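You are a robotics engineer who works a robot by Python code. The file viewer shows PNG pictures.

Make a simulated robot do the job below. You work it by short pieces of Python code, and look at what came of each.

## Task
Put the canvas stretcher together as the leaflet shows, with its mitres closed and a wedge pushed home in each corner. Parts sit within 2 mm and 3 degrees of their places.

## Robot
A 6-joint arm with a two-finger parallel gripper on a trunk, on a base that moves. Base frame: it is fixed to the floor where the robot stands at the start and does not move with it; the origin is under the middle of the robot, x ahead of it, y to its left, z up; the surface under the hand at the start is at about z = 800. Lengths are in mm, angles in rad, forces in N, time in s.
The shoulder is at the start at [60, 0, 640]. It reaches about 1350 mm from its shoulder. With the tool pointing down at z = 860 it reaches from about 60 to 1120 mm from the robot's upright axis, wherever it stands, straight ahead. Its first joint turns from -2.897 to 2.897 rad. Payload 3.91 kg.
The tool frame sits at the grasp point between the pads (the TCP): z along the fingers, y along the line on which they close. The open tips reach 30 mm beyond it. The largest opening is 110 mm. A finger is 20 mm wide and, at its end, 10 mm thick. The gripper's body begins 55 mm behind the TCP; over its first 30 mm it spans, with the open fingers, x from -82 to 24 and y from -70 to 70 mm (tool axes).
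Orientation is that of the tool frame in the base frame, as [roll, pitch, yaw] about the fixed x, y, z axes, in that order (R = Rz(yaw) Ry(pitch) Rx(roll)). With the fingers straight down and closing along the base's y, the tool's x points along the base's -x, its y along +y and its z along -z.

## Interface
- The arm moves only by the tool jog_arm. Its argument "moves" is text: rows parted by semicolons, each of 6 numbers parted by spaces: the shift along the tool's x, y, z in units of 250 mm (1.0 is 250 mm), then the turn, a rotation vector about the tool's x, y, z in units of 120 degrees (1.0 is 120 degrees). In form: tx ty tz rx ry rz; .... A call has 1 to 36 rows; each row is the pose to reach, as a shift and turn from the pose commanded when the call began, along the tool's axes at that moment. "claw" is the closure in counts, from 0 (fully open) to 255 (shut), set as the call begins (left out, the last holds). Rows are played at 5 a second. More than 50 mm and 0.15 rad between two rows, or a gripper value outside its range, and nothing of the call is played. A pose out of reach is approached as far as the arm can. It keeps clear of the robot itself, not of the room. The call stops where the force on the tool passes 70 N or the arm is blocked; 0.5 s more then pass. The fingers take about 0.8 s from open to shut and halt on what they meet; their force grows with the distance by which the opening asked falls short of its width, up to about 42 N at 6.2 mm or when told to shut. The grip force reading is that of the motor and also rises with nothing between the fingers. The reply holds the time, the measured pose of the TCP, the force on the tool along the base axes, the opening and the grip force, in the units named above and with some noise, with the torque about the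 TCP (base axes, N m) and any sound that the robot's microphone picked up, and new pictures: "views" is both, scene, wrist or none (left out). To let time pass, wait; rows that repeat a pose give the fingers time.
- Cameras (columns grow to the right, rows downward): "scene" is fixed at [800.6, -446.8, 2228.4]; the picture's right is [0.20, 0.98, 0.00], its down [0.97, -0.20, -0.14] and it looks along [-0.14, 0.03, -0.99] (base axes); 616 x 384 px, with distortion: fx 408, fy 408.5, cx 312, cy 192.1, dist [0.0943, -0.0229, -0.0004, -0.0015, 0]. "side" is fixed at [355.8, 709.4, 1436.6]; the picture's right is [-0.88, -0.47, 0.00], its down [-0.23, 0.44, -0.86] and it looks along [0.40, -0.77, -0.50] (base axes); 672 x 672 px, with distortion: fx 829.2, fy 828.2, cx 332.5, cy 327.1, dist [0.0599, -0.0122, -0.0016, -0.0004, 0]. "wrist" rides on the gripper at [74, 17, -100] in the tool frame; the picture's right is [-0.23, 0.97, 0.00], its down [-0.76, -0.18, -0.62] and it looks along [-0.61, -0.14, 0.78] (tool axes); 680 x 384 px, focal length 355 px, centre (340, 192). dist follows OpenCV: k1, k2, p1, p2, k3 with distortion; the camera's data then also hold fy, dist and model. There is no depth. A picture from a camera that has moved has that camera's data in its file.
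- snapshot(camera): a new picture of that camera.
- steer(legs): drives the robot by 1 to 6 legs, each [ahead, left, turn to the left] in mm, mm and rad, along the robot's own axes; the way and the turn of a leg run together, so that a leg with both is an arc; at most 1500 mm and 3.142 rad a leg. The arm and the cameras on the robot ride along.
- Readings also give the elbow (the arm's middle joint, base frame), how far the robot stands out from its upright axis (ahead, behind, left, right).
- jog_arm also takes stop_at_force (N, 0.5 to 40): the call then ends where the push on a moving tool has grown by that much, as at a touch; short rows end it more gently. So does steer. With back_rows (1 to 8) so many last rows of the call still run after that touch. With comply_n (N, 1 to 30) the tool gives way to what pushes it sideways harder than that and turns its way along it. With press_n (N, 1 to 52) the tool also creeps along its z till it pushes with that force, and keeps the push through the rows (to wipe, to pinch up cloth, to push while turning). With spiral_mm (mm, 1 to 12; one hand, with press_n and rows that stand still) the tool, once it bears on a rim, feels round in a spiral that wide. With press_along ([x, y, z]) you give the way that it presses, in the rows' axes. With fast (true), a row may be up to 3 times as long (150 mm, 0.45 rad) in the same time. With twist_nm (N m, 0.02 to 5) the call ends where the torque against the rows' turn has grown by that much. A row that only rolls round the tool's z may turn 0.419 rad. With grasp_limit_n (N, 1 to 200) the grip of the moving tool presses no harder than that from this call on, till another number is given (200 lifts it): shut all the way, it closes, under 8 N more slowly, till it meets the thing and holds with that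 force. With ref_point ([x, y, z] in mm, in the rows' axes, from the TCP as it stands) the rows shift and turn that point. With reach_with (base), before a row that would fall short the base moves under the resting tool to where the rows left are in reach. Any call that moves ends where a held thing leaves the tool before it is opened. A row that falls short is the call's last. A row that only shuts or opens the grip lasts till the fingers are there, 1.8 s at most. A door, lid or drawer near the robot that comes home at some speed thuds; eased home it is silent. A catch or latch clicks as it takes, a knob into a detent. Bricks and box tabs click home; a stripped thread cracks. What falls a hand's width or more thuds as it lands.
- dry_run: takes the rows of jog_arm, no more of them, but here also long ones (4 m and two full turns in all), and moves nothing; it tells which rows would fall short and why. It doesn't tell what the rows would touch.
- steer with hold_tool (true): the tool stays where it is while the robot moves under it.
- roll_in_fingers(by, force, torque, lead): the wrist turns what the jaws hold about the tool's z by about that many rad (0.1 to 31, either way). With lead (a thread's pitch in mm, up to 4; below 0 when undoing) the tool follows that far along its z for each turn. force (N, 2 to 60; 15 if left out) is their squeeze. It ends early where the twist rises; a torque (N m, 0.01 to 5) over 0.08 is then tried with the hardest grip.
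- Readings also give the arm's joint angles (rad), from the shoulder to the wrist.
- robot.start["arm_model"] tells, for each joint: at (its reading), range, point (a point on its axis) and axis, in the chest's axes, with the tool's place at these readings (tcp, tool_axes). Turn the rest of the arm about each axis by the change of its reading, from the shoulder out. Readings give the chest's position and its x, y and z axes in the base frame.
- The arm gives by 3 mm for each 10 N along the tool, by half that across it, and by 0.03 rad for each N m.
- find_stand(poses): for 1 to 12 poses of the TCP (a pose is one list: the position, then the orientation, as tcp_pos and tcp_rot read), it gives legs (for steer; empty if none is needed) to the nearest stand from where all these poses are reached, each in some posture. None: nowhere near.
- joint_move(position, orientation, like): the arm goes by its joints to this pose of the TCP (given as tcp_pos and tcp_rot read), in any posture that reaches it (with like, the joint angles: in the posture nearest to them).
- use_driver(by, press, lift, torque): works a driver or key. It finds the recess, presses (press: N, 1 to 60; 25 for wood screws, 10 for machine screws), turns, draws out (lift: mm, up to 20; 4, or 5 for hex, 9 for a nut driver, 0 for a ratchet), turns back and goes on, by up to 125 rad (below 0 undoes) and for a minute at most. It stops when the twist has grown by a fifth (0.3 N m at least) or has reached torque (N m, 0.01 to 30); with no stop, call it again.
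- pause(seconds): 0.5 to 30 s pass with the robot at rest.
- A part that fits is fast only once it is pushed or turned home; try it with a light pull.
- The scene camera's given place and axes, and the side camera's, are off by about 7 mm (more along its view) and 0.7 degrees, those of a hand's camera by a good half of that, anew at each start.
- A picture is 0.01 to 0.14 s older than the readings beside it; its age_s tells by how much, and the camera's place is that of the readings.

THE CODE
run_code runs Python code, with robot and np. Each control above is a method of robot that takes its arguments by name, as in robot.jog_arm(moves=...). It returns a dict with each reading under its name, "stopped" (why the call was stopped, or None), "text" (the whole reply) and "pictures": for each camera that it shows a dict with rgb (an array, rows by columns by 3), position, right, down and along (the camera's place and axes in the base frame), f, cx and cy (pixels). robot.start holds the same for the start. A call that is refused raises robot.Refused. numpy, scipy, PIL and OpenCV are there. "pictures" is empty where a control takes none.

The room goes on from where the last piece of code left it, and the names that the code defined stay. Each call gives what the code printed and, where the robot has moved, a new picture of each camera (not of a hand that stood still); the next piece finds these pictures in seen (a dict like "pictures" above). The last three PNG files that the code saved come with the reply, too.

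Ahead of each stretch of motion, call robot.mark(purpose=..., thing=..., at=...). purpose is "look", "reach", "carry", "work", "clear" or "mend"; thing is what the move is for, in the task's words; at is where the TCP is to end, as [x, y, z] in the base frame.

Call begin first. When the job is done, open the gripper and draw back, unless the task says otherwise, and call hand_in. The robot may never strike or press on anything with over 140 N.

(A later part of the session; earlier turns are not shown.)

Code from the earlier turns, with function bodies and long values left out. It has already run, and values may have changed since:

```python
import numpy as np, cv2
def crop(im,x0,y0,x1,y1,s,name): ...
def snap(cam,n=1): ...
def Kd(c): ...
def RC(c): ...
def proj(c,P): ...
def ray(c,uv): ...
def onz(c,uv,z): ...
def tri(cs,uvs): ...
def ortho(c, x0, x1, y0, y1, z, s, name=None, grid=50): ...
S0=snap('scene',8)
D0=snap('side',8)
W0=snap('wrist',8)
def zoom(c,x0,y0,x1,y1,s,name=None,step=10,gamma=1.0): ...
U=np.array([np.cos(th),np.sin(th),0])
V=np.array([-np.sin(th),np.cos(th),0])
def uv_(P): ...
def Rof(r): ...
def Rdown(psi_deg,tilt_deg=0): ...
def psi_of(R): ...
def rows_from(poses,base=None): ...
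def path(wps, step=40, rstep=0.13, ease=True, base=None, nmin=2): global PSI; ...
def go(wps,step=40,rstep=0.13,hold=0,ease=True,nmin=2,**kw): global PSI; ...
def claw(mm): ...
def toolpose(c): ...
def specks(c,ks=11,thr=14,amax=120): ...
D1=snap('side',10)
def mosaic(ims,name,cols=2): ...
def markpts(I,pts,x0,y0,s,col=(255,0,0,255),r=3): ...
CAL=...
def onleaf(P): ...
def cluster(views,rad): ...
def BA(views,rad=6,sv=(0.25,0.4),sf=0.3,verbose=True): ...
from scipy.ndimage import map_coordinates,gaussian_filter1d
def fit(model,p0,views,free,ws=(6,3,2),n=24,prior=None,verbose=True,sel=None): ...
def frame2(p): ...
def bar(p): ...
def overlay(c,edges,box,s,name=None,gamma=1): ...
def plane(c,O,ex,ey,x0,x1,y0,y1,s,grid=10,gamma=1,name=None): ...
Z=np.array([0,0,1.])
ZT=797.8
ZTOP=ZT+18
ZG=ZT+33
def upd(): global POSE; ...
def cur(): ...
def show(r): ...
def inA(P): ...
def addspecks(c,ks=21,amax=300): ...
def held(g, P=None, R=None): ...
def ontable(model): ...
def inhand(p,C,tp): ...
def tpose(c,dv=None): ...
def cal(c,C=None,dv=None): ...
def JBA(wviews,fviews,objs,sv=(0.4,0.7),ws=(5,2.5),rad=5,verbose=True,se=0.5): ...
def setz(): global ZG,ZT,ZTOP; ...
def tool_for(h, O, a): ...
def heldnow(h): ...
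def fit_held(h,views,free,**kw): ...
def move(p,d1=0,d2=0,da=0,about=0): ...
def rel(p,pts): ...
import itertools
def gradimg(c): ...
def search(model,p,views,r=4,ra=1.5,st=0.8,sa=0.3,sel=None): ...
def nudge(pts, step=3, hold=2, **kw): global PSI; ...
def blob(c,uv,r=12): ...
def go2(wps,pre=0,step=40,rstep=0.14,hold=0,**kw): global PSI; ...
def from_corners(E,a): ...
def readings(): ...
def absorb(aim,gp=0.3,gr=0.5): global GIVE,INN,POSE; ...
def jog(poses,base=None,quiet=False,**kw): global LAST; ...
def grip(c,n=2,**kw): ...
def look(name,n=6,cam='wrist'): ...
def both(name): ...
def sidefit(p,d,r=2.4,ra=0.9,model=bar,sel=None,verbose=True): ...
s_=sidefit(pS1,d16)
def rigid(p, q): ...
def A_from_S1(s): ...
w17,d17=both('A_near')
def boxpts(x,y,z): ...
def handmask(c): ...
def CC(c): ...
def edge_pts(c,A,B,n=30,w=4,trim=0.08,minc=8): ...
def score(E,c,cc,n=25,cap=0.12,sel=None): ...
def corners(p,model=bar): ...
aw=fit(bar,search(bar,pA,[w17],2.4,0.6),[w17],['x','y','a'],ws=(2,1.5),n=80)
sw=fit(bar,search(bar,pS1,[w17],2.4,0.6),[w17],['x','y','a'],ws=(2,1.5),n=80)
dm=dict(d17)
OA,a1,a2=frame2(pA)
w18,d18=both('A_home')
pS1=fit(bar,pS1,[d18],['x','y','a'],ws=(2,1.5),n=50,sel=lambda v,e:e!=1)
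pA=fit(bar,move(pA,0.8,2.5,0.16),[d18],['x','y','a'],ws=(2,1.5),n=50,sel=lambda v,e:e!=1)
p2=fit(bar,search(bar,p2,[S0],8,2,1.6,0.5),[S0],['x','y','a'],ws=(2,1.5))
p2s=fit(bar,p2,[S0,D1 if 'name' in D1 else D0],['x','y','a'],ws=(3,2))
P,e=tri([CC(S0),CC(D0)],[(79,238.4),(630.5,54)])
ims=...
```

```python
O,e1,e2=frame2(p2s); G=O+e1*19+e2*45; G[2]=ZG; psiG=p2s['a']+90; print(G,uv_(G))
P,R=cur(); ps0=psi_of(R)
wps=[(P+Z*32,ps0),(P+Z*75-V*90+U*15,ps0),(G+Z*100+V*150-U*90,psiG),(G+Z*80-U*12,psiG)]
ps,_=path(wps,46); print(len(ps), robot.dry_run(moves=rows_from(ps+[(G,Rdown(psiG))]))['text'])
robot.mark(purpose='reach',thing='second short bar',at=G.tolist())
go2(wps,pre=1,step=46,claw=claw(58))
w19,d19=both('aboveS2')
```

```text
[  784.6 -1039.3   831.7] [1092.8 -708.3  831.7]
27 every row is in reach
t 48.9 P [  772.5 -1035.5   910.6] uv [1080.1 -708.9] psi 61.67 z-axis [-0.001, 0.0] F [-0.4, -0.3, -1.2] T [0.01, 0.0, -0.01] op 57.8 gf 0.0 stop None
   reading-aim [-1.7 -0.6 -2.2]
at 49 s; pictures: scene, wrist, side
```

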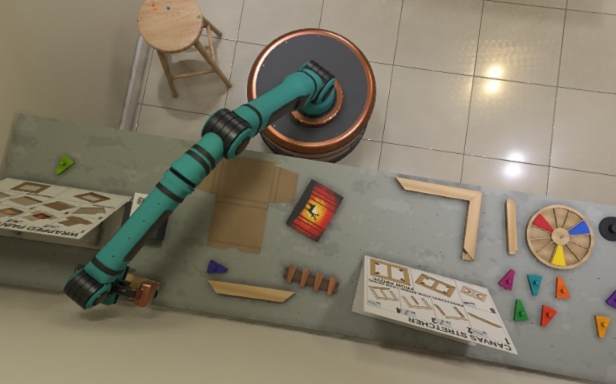

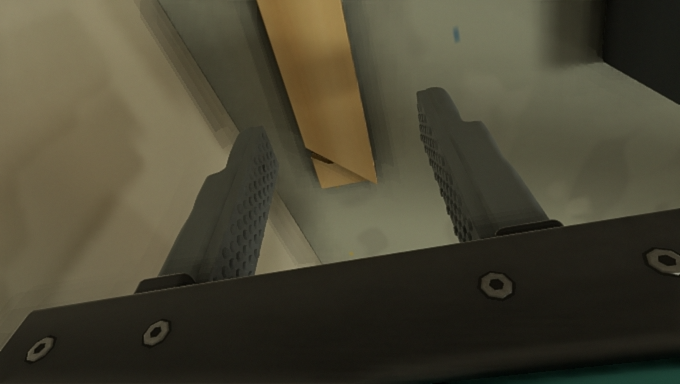

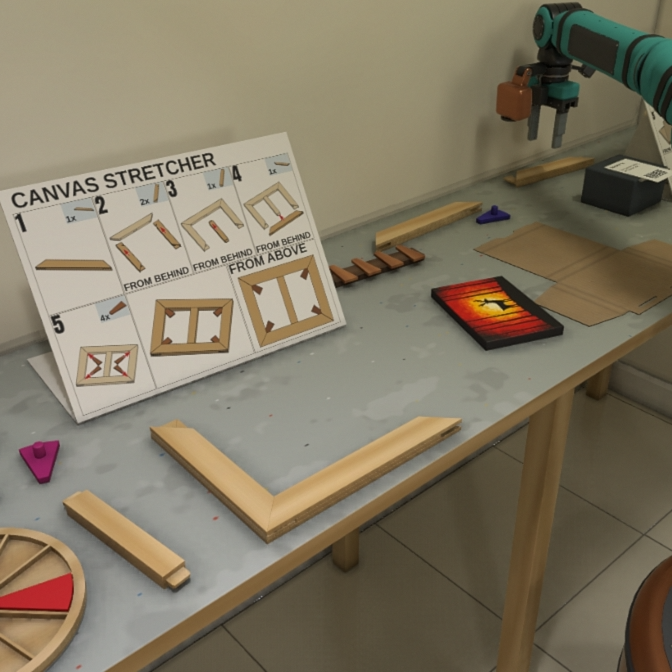

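```python
p2w=fit(bar,search(bar,p2s,[w19],4.8,1.2),[w19],['x','y','a'],ws=(2,1.5),n=60)
pA=sidefit(pA,d19,sel=(0,2,3)); pS1=sidefit(pS1,d19,sel=(0,2,3)); print(rel(pA,corners(pS1)))
s19=look('scene19',8,'scene')
mosaic([plane(w19,Z*ZT,V,U,-800,-500,1040,1220,4,20,0.7),overlay(w19,bar(p2w),(100,0,500,270),3,None,0.7)],'a.png',1)
mosaic([plane(s19,Z*(cur()[0][2]+205),V,U,-850,-550,920,1220,3,20,0.7),zoom(d19,480,0,672,200,4.5,None,0,0.7)],'b.png',2)
```

```text
{'x': 746.85, 'y': -1068.98, 'z': 817.1, 'a': -27.99, 'L': 240.0, 'W': 38.0}
   [(0, 0, 27, -0.44), (0, 1, 60, 0.01), (0, 2, 30, -0.64)]
{'x': 663.56, 'y': 31.13, 'z': 817.1, 'a': -21.61, 'L': 300.0, 'W': 38.0}
   [(0, 0, 40, -0.1), (0, 2, 40, -0.11), (0, 3, 39, -0.01)]
{'x': 830.61, 'y': 126.89, 'z': 817.1, 'a': -111.55, 'L': 240.0, 'W': 38.0}
   [(0, 0, 40, -0.05), (0, 2, 40, -0.07), (0, 3, 29, 0.01)]
[[  0.  150.4   0. ]
 [240.  150.7   0. ]
 [202.1 112.6   0. ]
 [ 38.1 112.5   0. ]]
at 49 s; pictures: a.png, b.png
```

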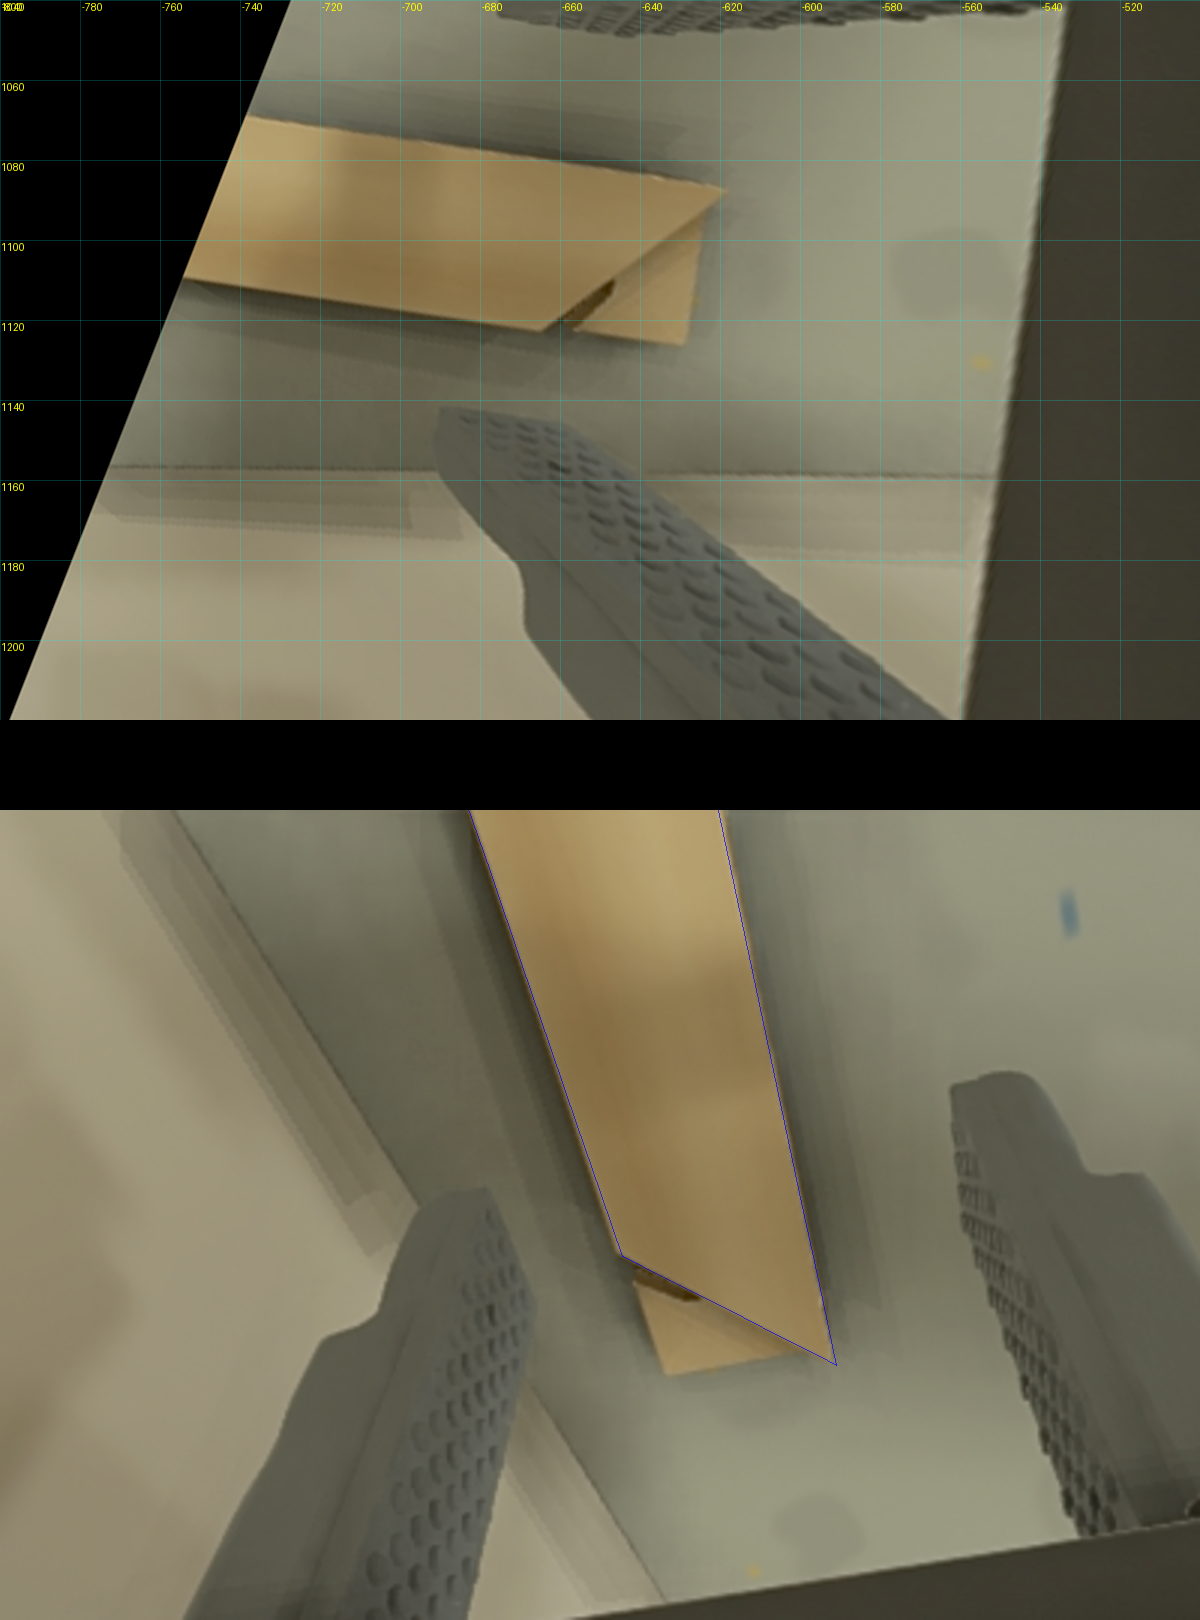

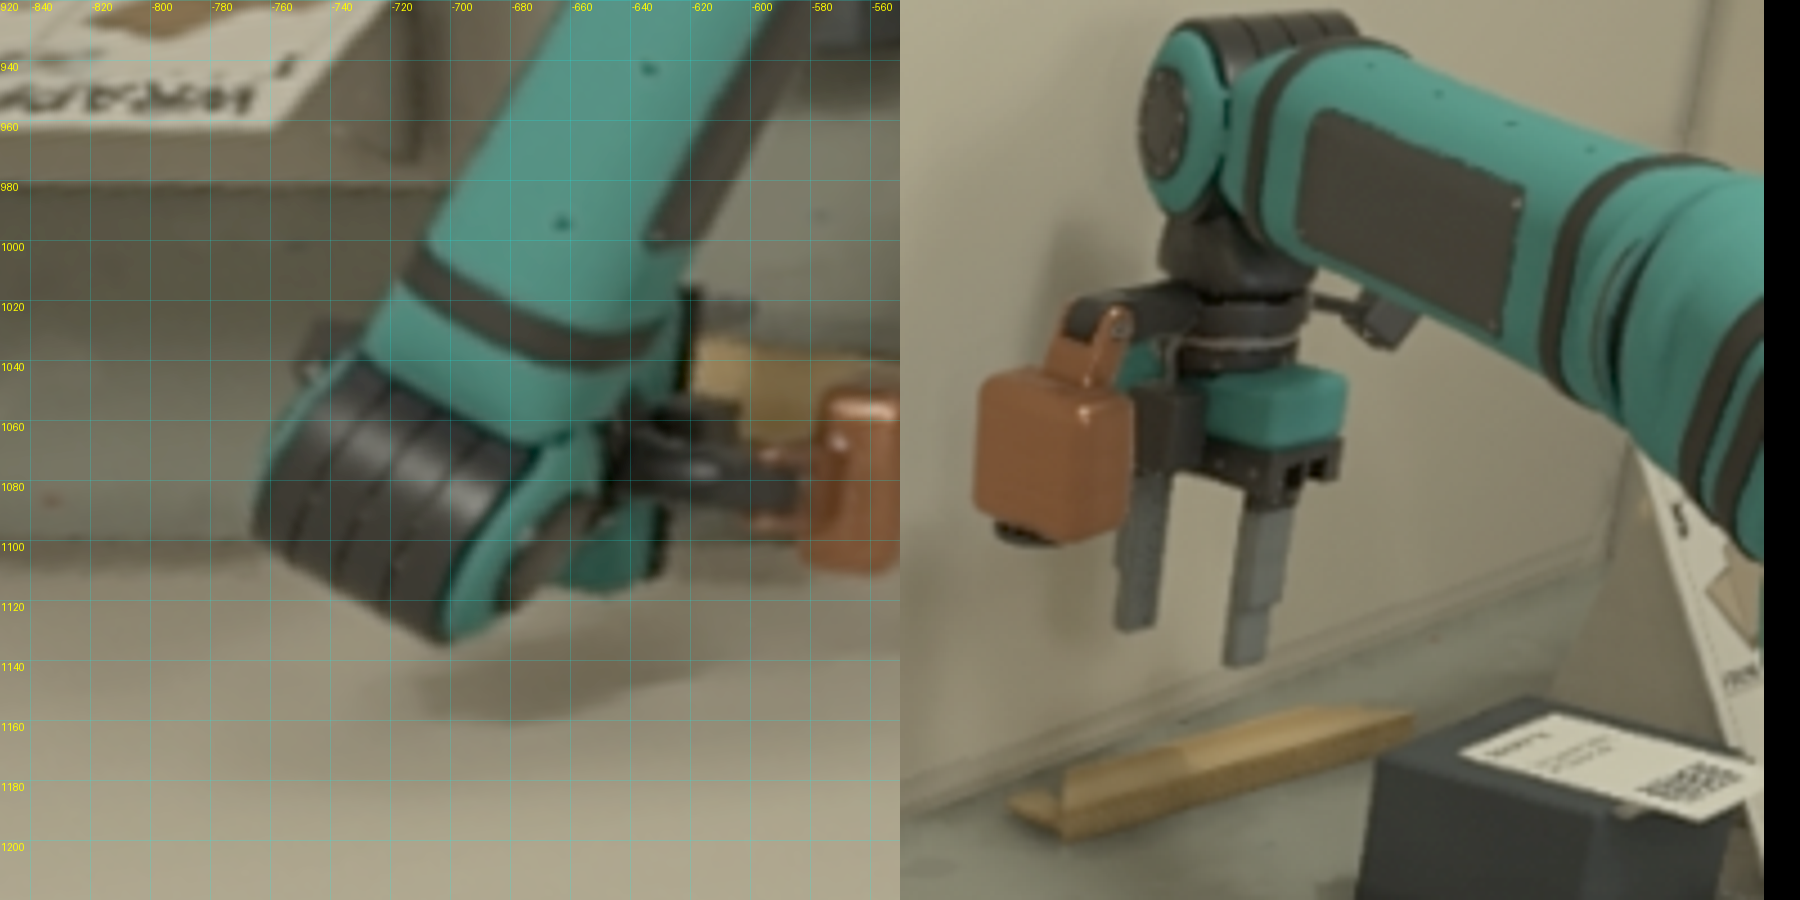

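```python
q=fit(bar,p2w,[w19],['x','y','a','z'],ws=(2,1.5),n=60)
addspecks(w19,31,600)
O,e1,e2=frame2(q); G=O+e1*19+e2*45; G[2]=ZG+1.5; psiG=q['a']+90; print(G,uv_(G))
go([(G+Z*35,psiG),(G,psiG)],step=22)
w20,d20=both('atS2')
q=fit(bar,search(bar,dict(q,z=ZTOP),[w20],2.4,0.6),[w20],['x','y','a','z'],ws=(2,1.5),n=60)
```

```text
{'x': 744.99, 'y': -1070.89, 'z': 820.53, 'a': -28.36, 'L': 240.0, 'W': 38.0}
   [(0, 0, 27, -0.03), (0, 1, 60, 0.0), (0, 2, 29, -0.05)]
aboveS2 [  715.6 -1005. ] [455.9  34.3  54.8] off [ -60.6 -305. ]
aboveS2 [ 872.8 -907.9] [350.8 253.2  28. ] off [  96.7 -207.8]
[  783.1 -1040.3   833.2] [1091.7 -709.7  833.2]
t 50.4 P [  783.8 -1039.8   833.4] uv [1092.2 -709. ] psi 61.77 z-axis [-0.0005, -0.0002] F [0.3, -0.5, 0.1] T [-0.01, -0.02, 0.01] op 57.8 gf 0.0 stop None
   reading-aim [2.4 1.8 0.7]
{'x': 744.35, 'y': -1072.26, 'z': 817.0, 'a': -28.5, 'L': 240.0, 'W': 38.0}
   [(0, 0, 29, 0.01), (0, 1, 24, -0.01), (0, 2, 32, 0.01)]
at 50 s; pictures: scene, wrist, side
```

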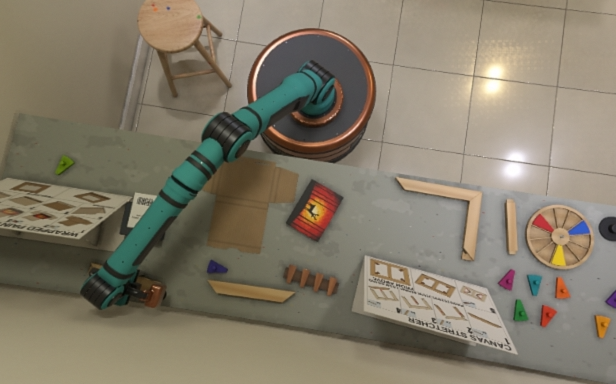

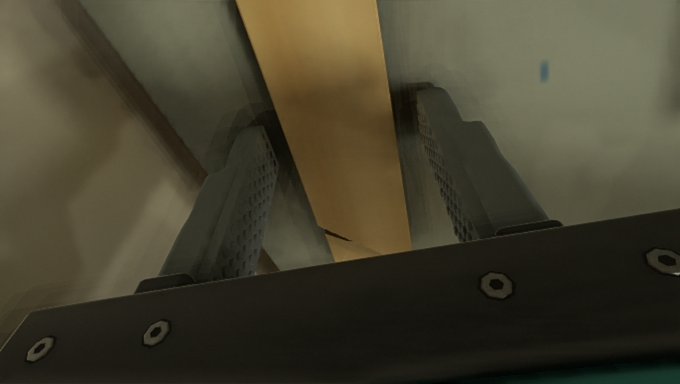

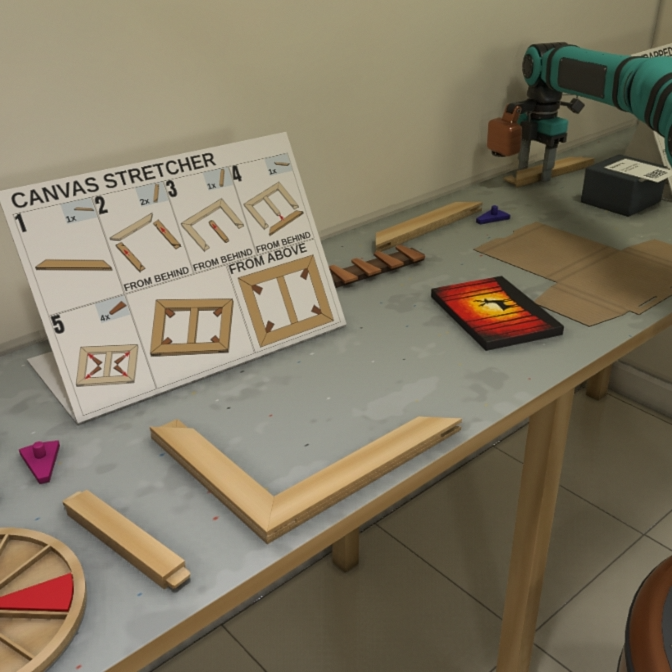

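```python
grip(255,3)
w21,d21=both('gripS2')
h2=dict(gx=45,gy=19,gz=16.3,rx=0,ry=0,rz=0,e1=np.array([0,-1.,0]),e2=np.array([-1.,0,0]),L=240,W=38)
h2=fit_held(h2,[w21],['gx','gy','gz'],ws=(5,3,2),n=60)
zg2=cur()[0][2]
def UV(u,v,z): return U*u+V*v+Z*z
OA,a1,a2=frame2(pA)
PSI=psi_of(cur()[1])
T,psi=tool_for(h2,OA-a2*151+a1*(120+42),pA['a']+90); print(T,uv_(T),psi)
P,R=cur(); ps0=psi_of(R)
wps=[(P+Z*35-U*4,ps0),(UV(960,-450,zg2+75),85),(UV(745,-90,zg2+70),142),(T+Z*40,psi)]
ps,_=path(wps,44)
def leafgap(pts):
    u=pts@U;v=pts@V;h=pts[:,2]-ZT
    du=900.8+(v-33.3)*0.103+h*0.575-u; dv=(33.3-h*0.06)-v
    return np.maximum(du,dv).min()
for Pp,Rp in ps:
    c=np.array([Pp+Rp@[x,y,z] for x in (h2['gx']-120,h2['gx']+120) for y in(-19,19) for z in (16,34)])
    print('%d/%d'%(leafgap(c),1160-(c@U).max()),end=' ')
print(len(ps),robot.dry_run(moves=rows_from(ps))['text'])
```

```text
t 51.4 P [  784.2 -1039.6   833.7] uv [1092.5 -708.7] psi 61.62 z-axis [-0.0018, -0.0] F [-0.7, 0.4, -0.4] T [-0.01, 0.01, 0.01] op 37.3 gf 41.9 stop None
   > mean force: [0.16, -0.2, 0.13]
   reading-aim [1.5 0.6 0.8]
{'gx': 46.666, 'gy': 19.1278, 'gz': 16.5978, 'ry': 0.0, 'rz': 0.0}
[ 722.2 -134.   833.7] [724.5 121.1 833.7] 158.3859717476653
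664/39 642/58 603/81 564/104 524/113 483/121 443/129 403/138 365/146 329/155 294/165 261/175 228/187 197/200 182/214 212/228 183/242 129/255 75/263 40/267 42/269 41/268 40/268 23 every row is in reach
at 51 s; pictures: scene, wrist, side
```

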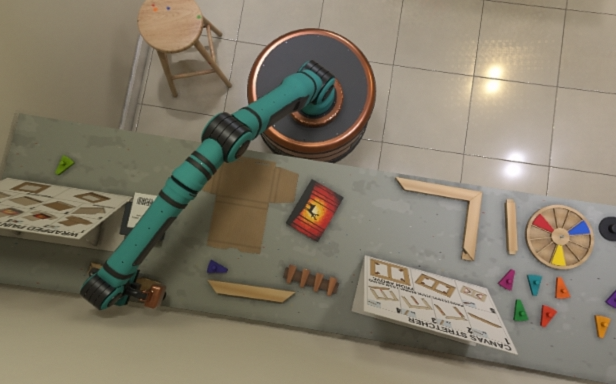

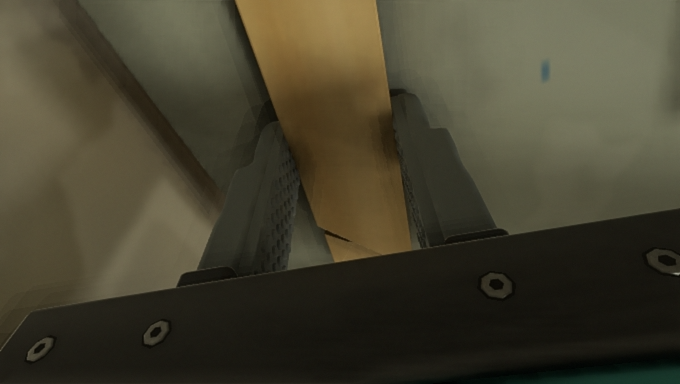

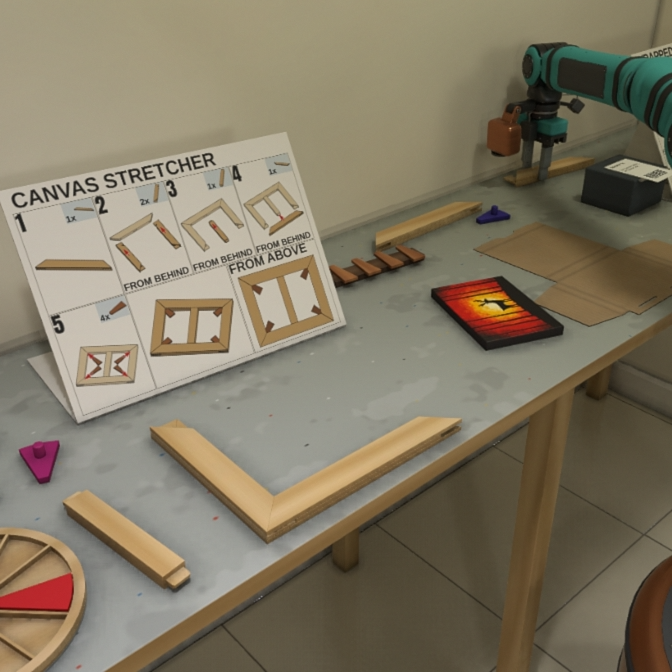

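```python
T,psi=tool_for(h2,OA-a2*151+a1*(120+45),pA['a']+90)
wps=[(P+Z*35-U*4,ps0),(UV(960,-450,zg2+75),85),(UV(745,-90,zg2+70),142),(T+Z*36-V*12,psi-1),(T+Z*8,psi)]
robot.mark(purpose='carry',thing='second short bar',at=(T-a1*45).tolist())
go2(wps,step=44,hold=2)
w22,d22=both('aboveJ2')
h2=fit_held(h2,[w22],['gx','gy','gz'],ws=(3,2),n=60)
def held_p(h,L=240):
    E=heldnow(h); e2=E[1]-E[0]; return dict(x=E[:2,0].mean(),y=E[:2,1].mean(),z=E[:,2].mean(),a=np.degrees(np.arctan2(e2[1],e2[0]))-90,L=L,W=38)
ph=held_p(h2); print(rel(pA,corners(ph)))
ps=sidefit(ph,d22,3.2); print(rel(pA,corners(ps)))
aw=fit(bar,search(bar,pA,[w22],2.4,0.3),[w22],['x','y','a'],ws=(2,1.5),n=80,prior={'a':(pA['a'],0.2),'y':(pA['y'],2)}); print(pA)
mosaic([overlay(d22,bar(ps)+bar(pA),(240,300,480,460),5,None,0.8),overlay(w22,bar(ph)+bar(aw),(0,100,500,320),3,None,0.8)],'a.png',1)
```

```text
t 57.5 P [ 726.  -136.   841.5] uv [728.7 120.5] psi 158.32 z-axis [-0.0009, 0.0011] F [-0.7, -1.1, -0.6] T [0.02, 0.05, -0.01] op 37.3 gf 41.7 stop None
   > mean force: [0.15, 0.27, -0.81]
   reading-aim [ 1.9 -2.  -0.4]
{'gx': 45.847, 'gy': 18.9356, 'gz': 17.4228, 'ry': 0.0, 'rz': 0.0}
[[ 285.4 -151.6    6.9]
 [  45.4 -151.3    6.9]
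 [  83.4 -113.3    6.9]
 [ 247.4 -113.5    6.9]]
{'x': 762.26, 'y': -172.02, 'z': 824.04, 'a': 68.22, 'L': 240.0, 'W': 38.0}
   [(0, 0, 13, -0.01), (0, 1, 40, 0.11), (0, 2, 26, -0.21), (0, 3, 40, 0.24)]
[[ 286.6 -152.9    6.9]
 [  46.6 -152.2    6.9]
 [  84.7 -114.3    6.9]
 [ 248.7 -114.8    6.9]]
{'x': 660.45, 'y': 31.13, 'z': 817.1, 'a': -21.61, 'L': 300.0, 'W': 38.0}
   []
{'x': np.float64(663.5645537266093), 'y': np.float64(31.130276057703), 'z': np.float64(817.1025766852357), 'a': np.float64(-21.614028252334695), 'L': 300, 'W': 38}
at 58 s; pictures: scene, wrist, side, a.png
```

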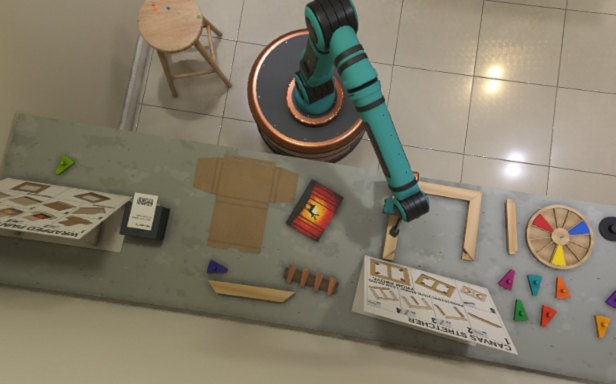

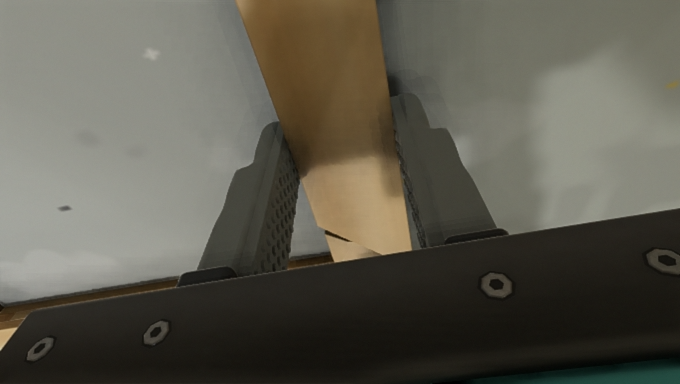

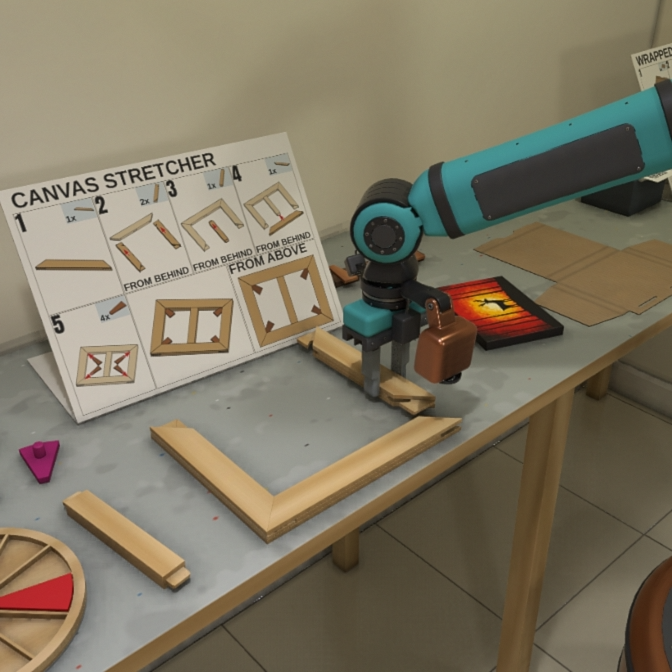

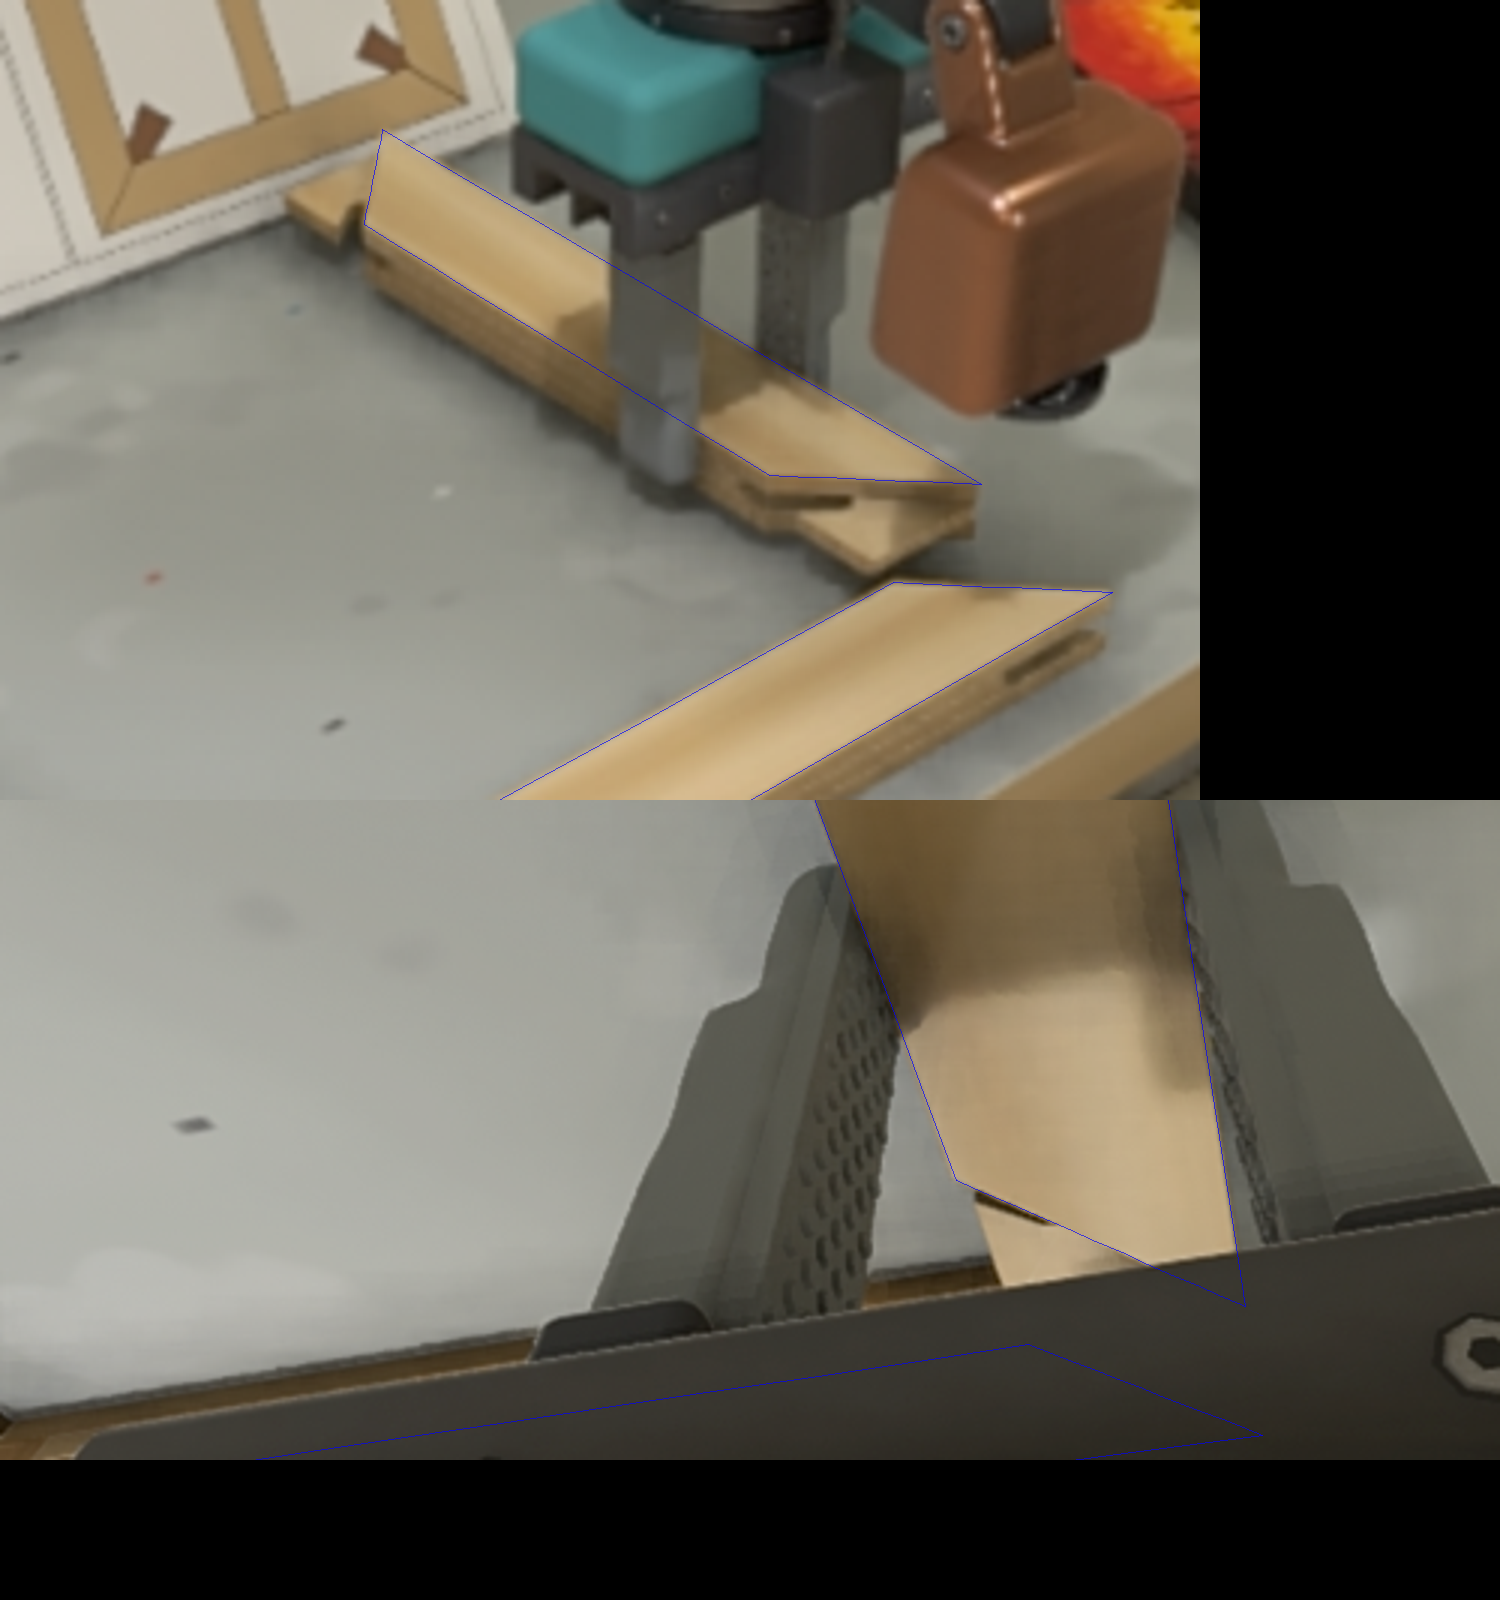

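```python
pa=sidefit(pA,d22,1.6,0.3,sel=(0,2,3))
nudge([(-a1*1.5-Z*5.5,0.07),(-a1*5.5-Z*7.9,0.07)],step=3,hold=3)
w23,d23=both('mouthJ2')
ps=sidefit(dict(held_p(h2),z=ZTOP),d23,2.4); print(rel(pA,corners(ps)))
```

```text
{'x': 663.42, 'y': 30.76, 'z': 817.1, 'a': -21.61, 'L': 300.0, 'W': 38.0}
   [(0, 0, 40, -0.12), (0, 2, 40, -0.13), (0, 3, 40, -0.03)]
t 59.0 P [ 720.7 -134.   833.8] uv [723.1 120.6] psi 158.29 z-axis [-0.0009, 0.001] F [0.9, 0.4, -0.3] T [-0.01, 0.0, 0.02] op 37.3 gf 41.8 stop None
   > mean force: [-0.02, -0.25, -0.54]
   reading-aim [-0.4 -0.   0.5]
{'x': 756.26, 'y': -169.47, 'z': 817.1, 'a': 68.07, 'L': 240.0, 'W': 38.0}
   [(0, 0, 13, 0.08), (0, 1, 40, 0.14), (0, 2, 27, -0.2), (0, 3, 40, 0.17)]
[[ 280.1 -153.     0. ]
 [  40.1 -151.7    0. ]
 [  78.3 -113.9    0. ]
 [ 242.3 -114.8    0. ]]
at 59 s; pictures: scene, wrist, side
```

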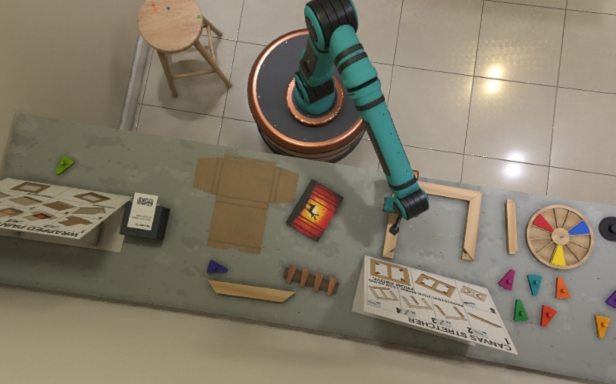

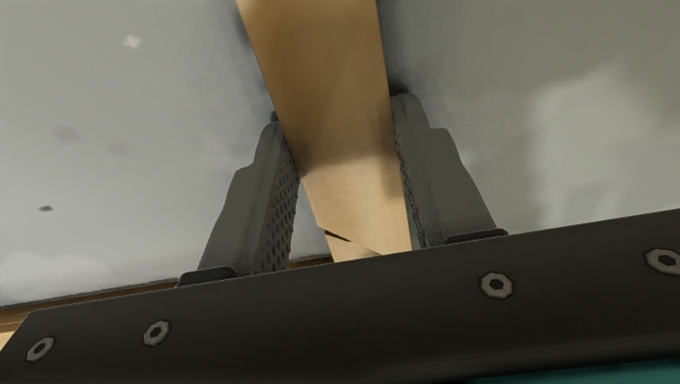

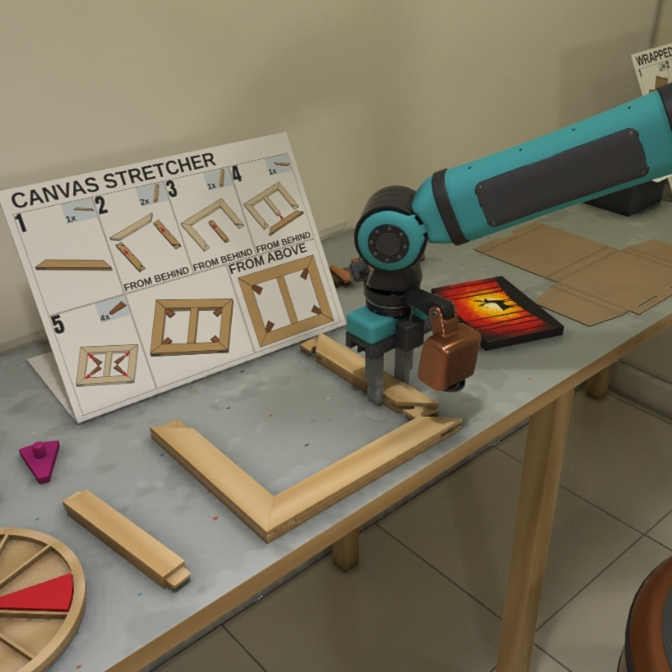

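```python
robot.mark(purpose='work',thing='second mitre',at=(cur()[0]-a1*40).tolist())
nudge([(-a1*1-Z*0.6,0.15),(-a1*34-Z*0.6,0.2)],step=4.5,hold=2,stop_at_force=6)
w24,d24=both('inJ2')
h2b=fit_held(h2,[w24],['gx','gz'],ws=(6,3,2),n=60)
pa=sidefit(pA,d24,2.4,0.9,sel=(0,2,3))
ps=sidefit(dict(held_p(h2b),z=ZTOP),d24,2.4); print(rel(pa,corners(ps)))
aw=fit(bar,search(bar,pa,[w24],2.4,0.3),[w24],['x','y','a'],ws=(2,1.5),n=80); print(rel(aw,heldnow(h2b)))
mosaic([overlay(d24,bar(ps)+bar(pa),(240,300,480,460),5,None,0.8),overlay(w24,inhand(h2b,CAL,cur())+bar(aw),(0,100,500,320),3,None,0.8)],'a.png',1)
```

```text
t 61.4 P [ 689.3 -121.3  833.4] uv [689.2 121.8] psi 158.65 z-axis [-0.0005, 0.0] F [0.7, 0.1, 1.2] T [-0.01, 0.07, 0.0] op 37.3 gf 41.9 stop None
   > mean force: [0.75, -0.38, 0.24]
   reading-aim [0.6 0.7 0.9]
{'gx': 46.1683, 'gy': 18.9356, 'gz': 17.1773, 'ry': 0.0, 'rz': 0.0}
{'x': 663.45, 'y': 30.81, 'z': 817.1, 'a': -21.59, 'L': 300.0, 'W': 38.0}
   [(0, 0, 38, -0.14), (0, 2, 40, -0.12), (0, 3, 35, -0.01)]
{'x': 725.74, 'y': -155.56, 'z': 817.1, 'a': 68.57, 'L': 240.0, 'W': 38.0}
   [(0, 0, 14, -0.03), (0, 1, 40, 0.1), (0, 2, 28, -0.21), (0, 3, 40, 0.08)]
[[ 246.5 -150.     0. ]
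 [   6.5 -150.7    0. ]
 [  44.4 -112.6    0. ]
 [ 208.4 -112.1    0. ]]
{'x': 664.3, 'y': 30.75, 'z': 817.1, 'a': -21.64, 'L': 300.0, 'W': 38.0}
   [(0, 2, 43, -0.0), (0, 3, 28, -0.0)]
[[ 245.6 -150.2   -0.9]
 [   5.6 -151.4   -0.8]
 [  43.4 -113.2   -0.8]
 [ 207.4 -112.4   -0.9]]
at 61 s; pictures: scene, wrist, side, a.png
```

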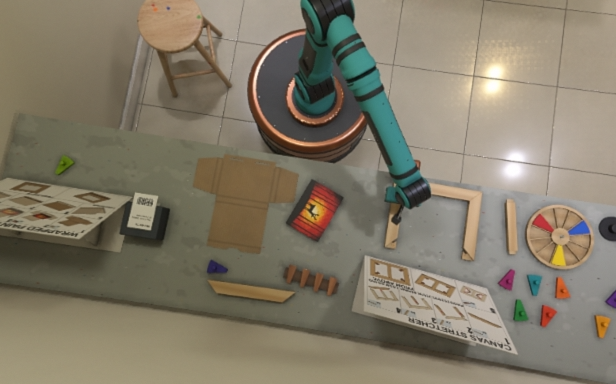

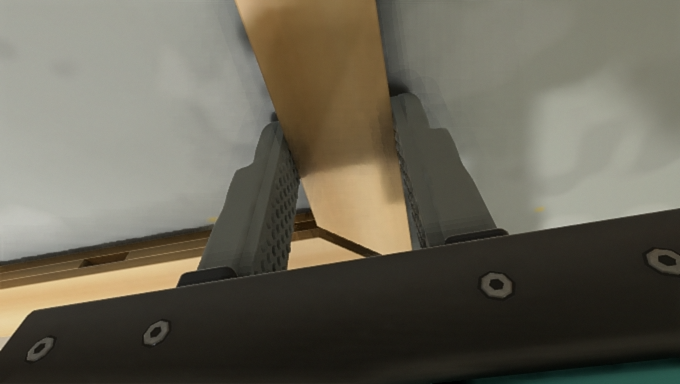

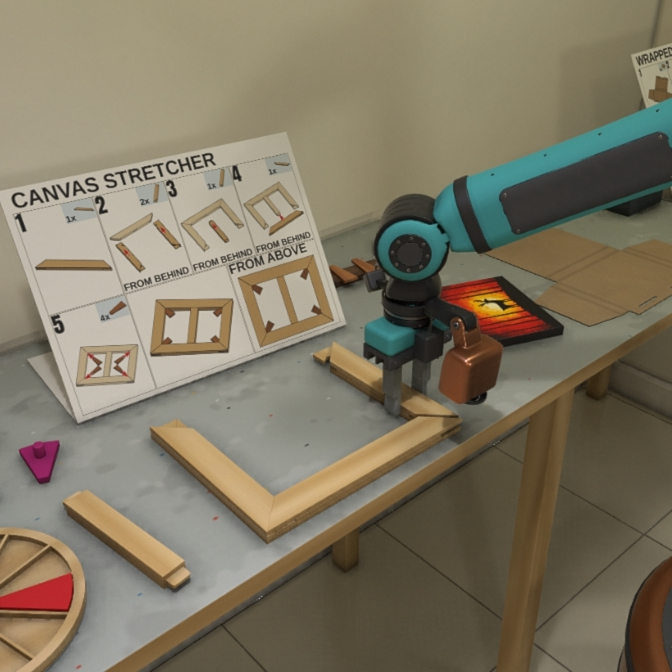

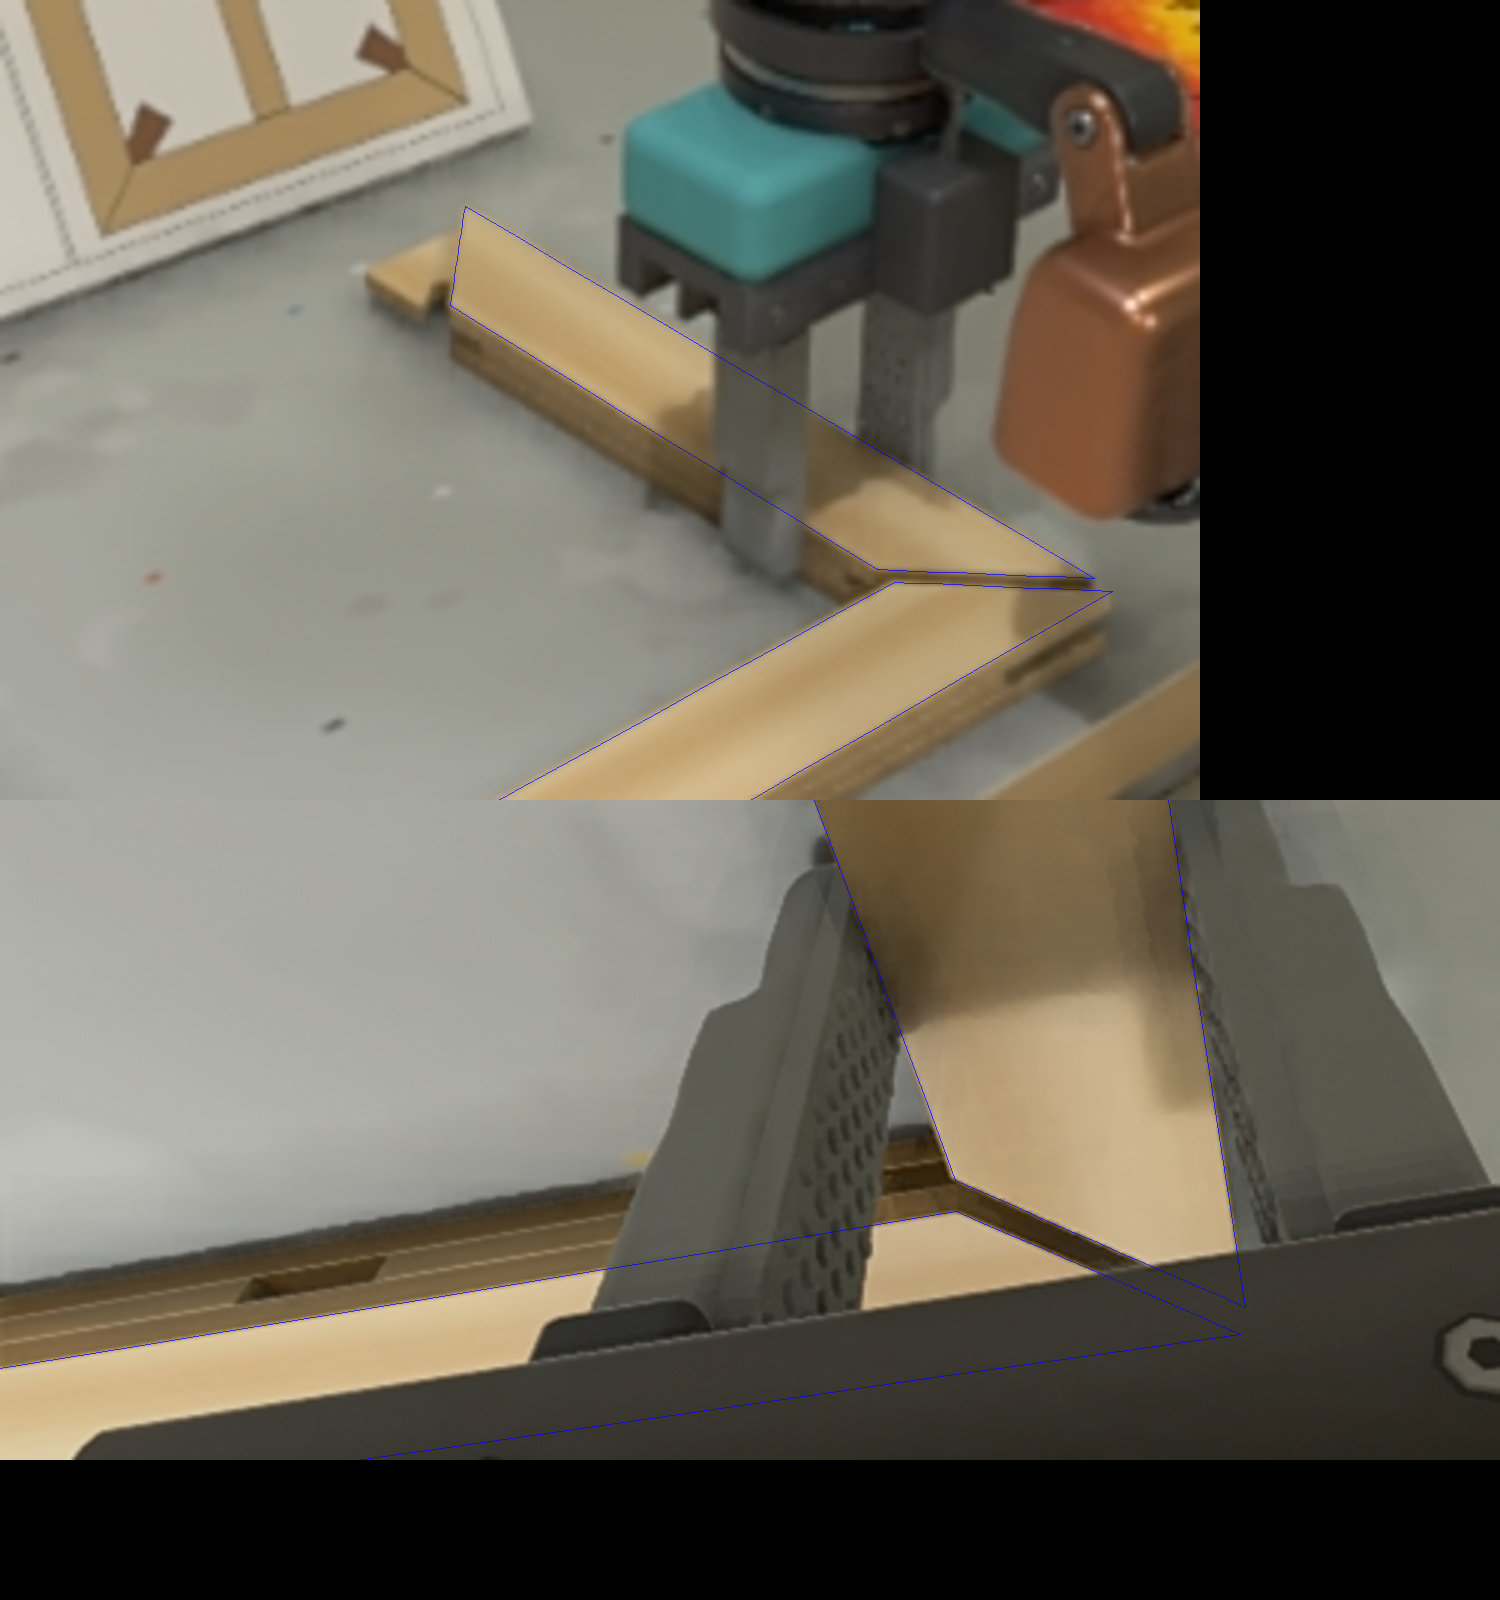

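```python
pA=pa; OA,a1,a2=frame2(pA)
nudge([(-a1*6.2+a2*0.7,-0.2)],step=2.5,hold=2,stop_at_force=6)
w25,d25=both('homeJ2')
pa=sidefit(pA,d25,1.6,0.6,sel=(0,2)); 
ps=sidefit(dict(held_p(h2b),z=ZTOP),d25,2.4,sel=(0,1,2)); print(rel(pA,corners(ps)))
mosaic([zoom(d25,240,300,480,460,5,None,0,0.8),zoom(w25,200,170,450,280,6,None,0,0.8)],'a.png',1)
```

```text
t 62.6 P [ 684.  -118.1  833.7] uv [683.2 123. ] psi 158.59 z-axis [-0.0008, -0.0015] F [1.1, -0.3, 0.7] T [-0.04, -0.04, 0.0] op 37.3 gf 42.1 stop None
   > mean force: [0.06, -0.22, 0.82]
   reading-aim [0.8 0.9 0.9]
{'x': 661.81, 'y': 26.69, 'z': 817.1, 'a': -21.61, 'L': 300.0, 'W': 38.0}
   [(0, 0, 40, -0.13), (0, 2, 40, -0.13)]
{'x': 720.97, 'y': -152.53, 'z': 817.1, 'a': 68.62, 'L': 240.0, 'W': 38.0}
   [(0, 0, 13, -0.17), (0, 1, 26, -0.07), (0, 2, 27, -0.06)]
[[ 240.9 -148.9    0. ]
 [   0.9 -149.7    0. ]
 [  38.8 -111.6    0. ]
 [ 202.8 -111.     0. ]]
at 63 s; pictures: scene, wrist, side, a.png
```

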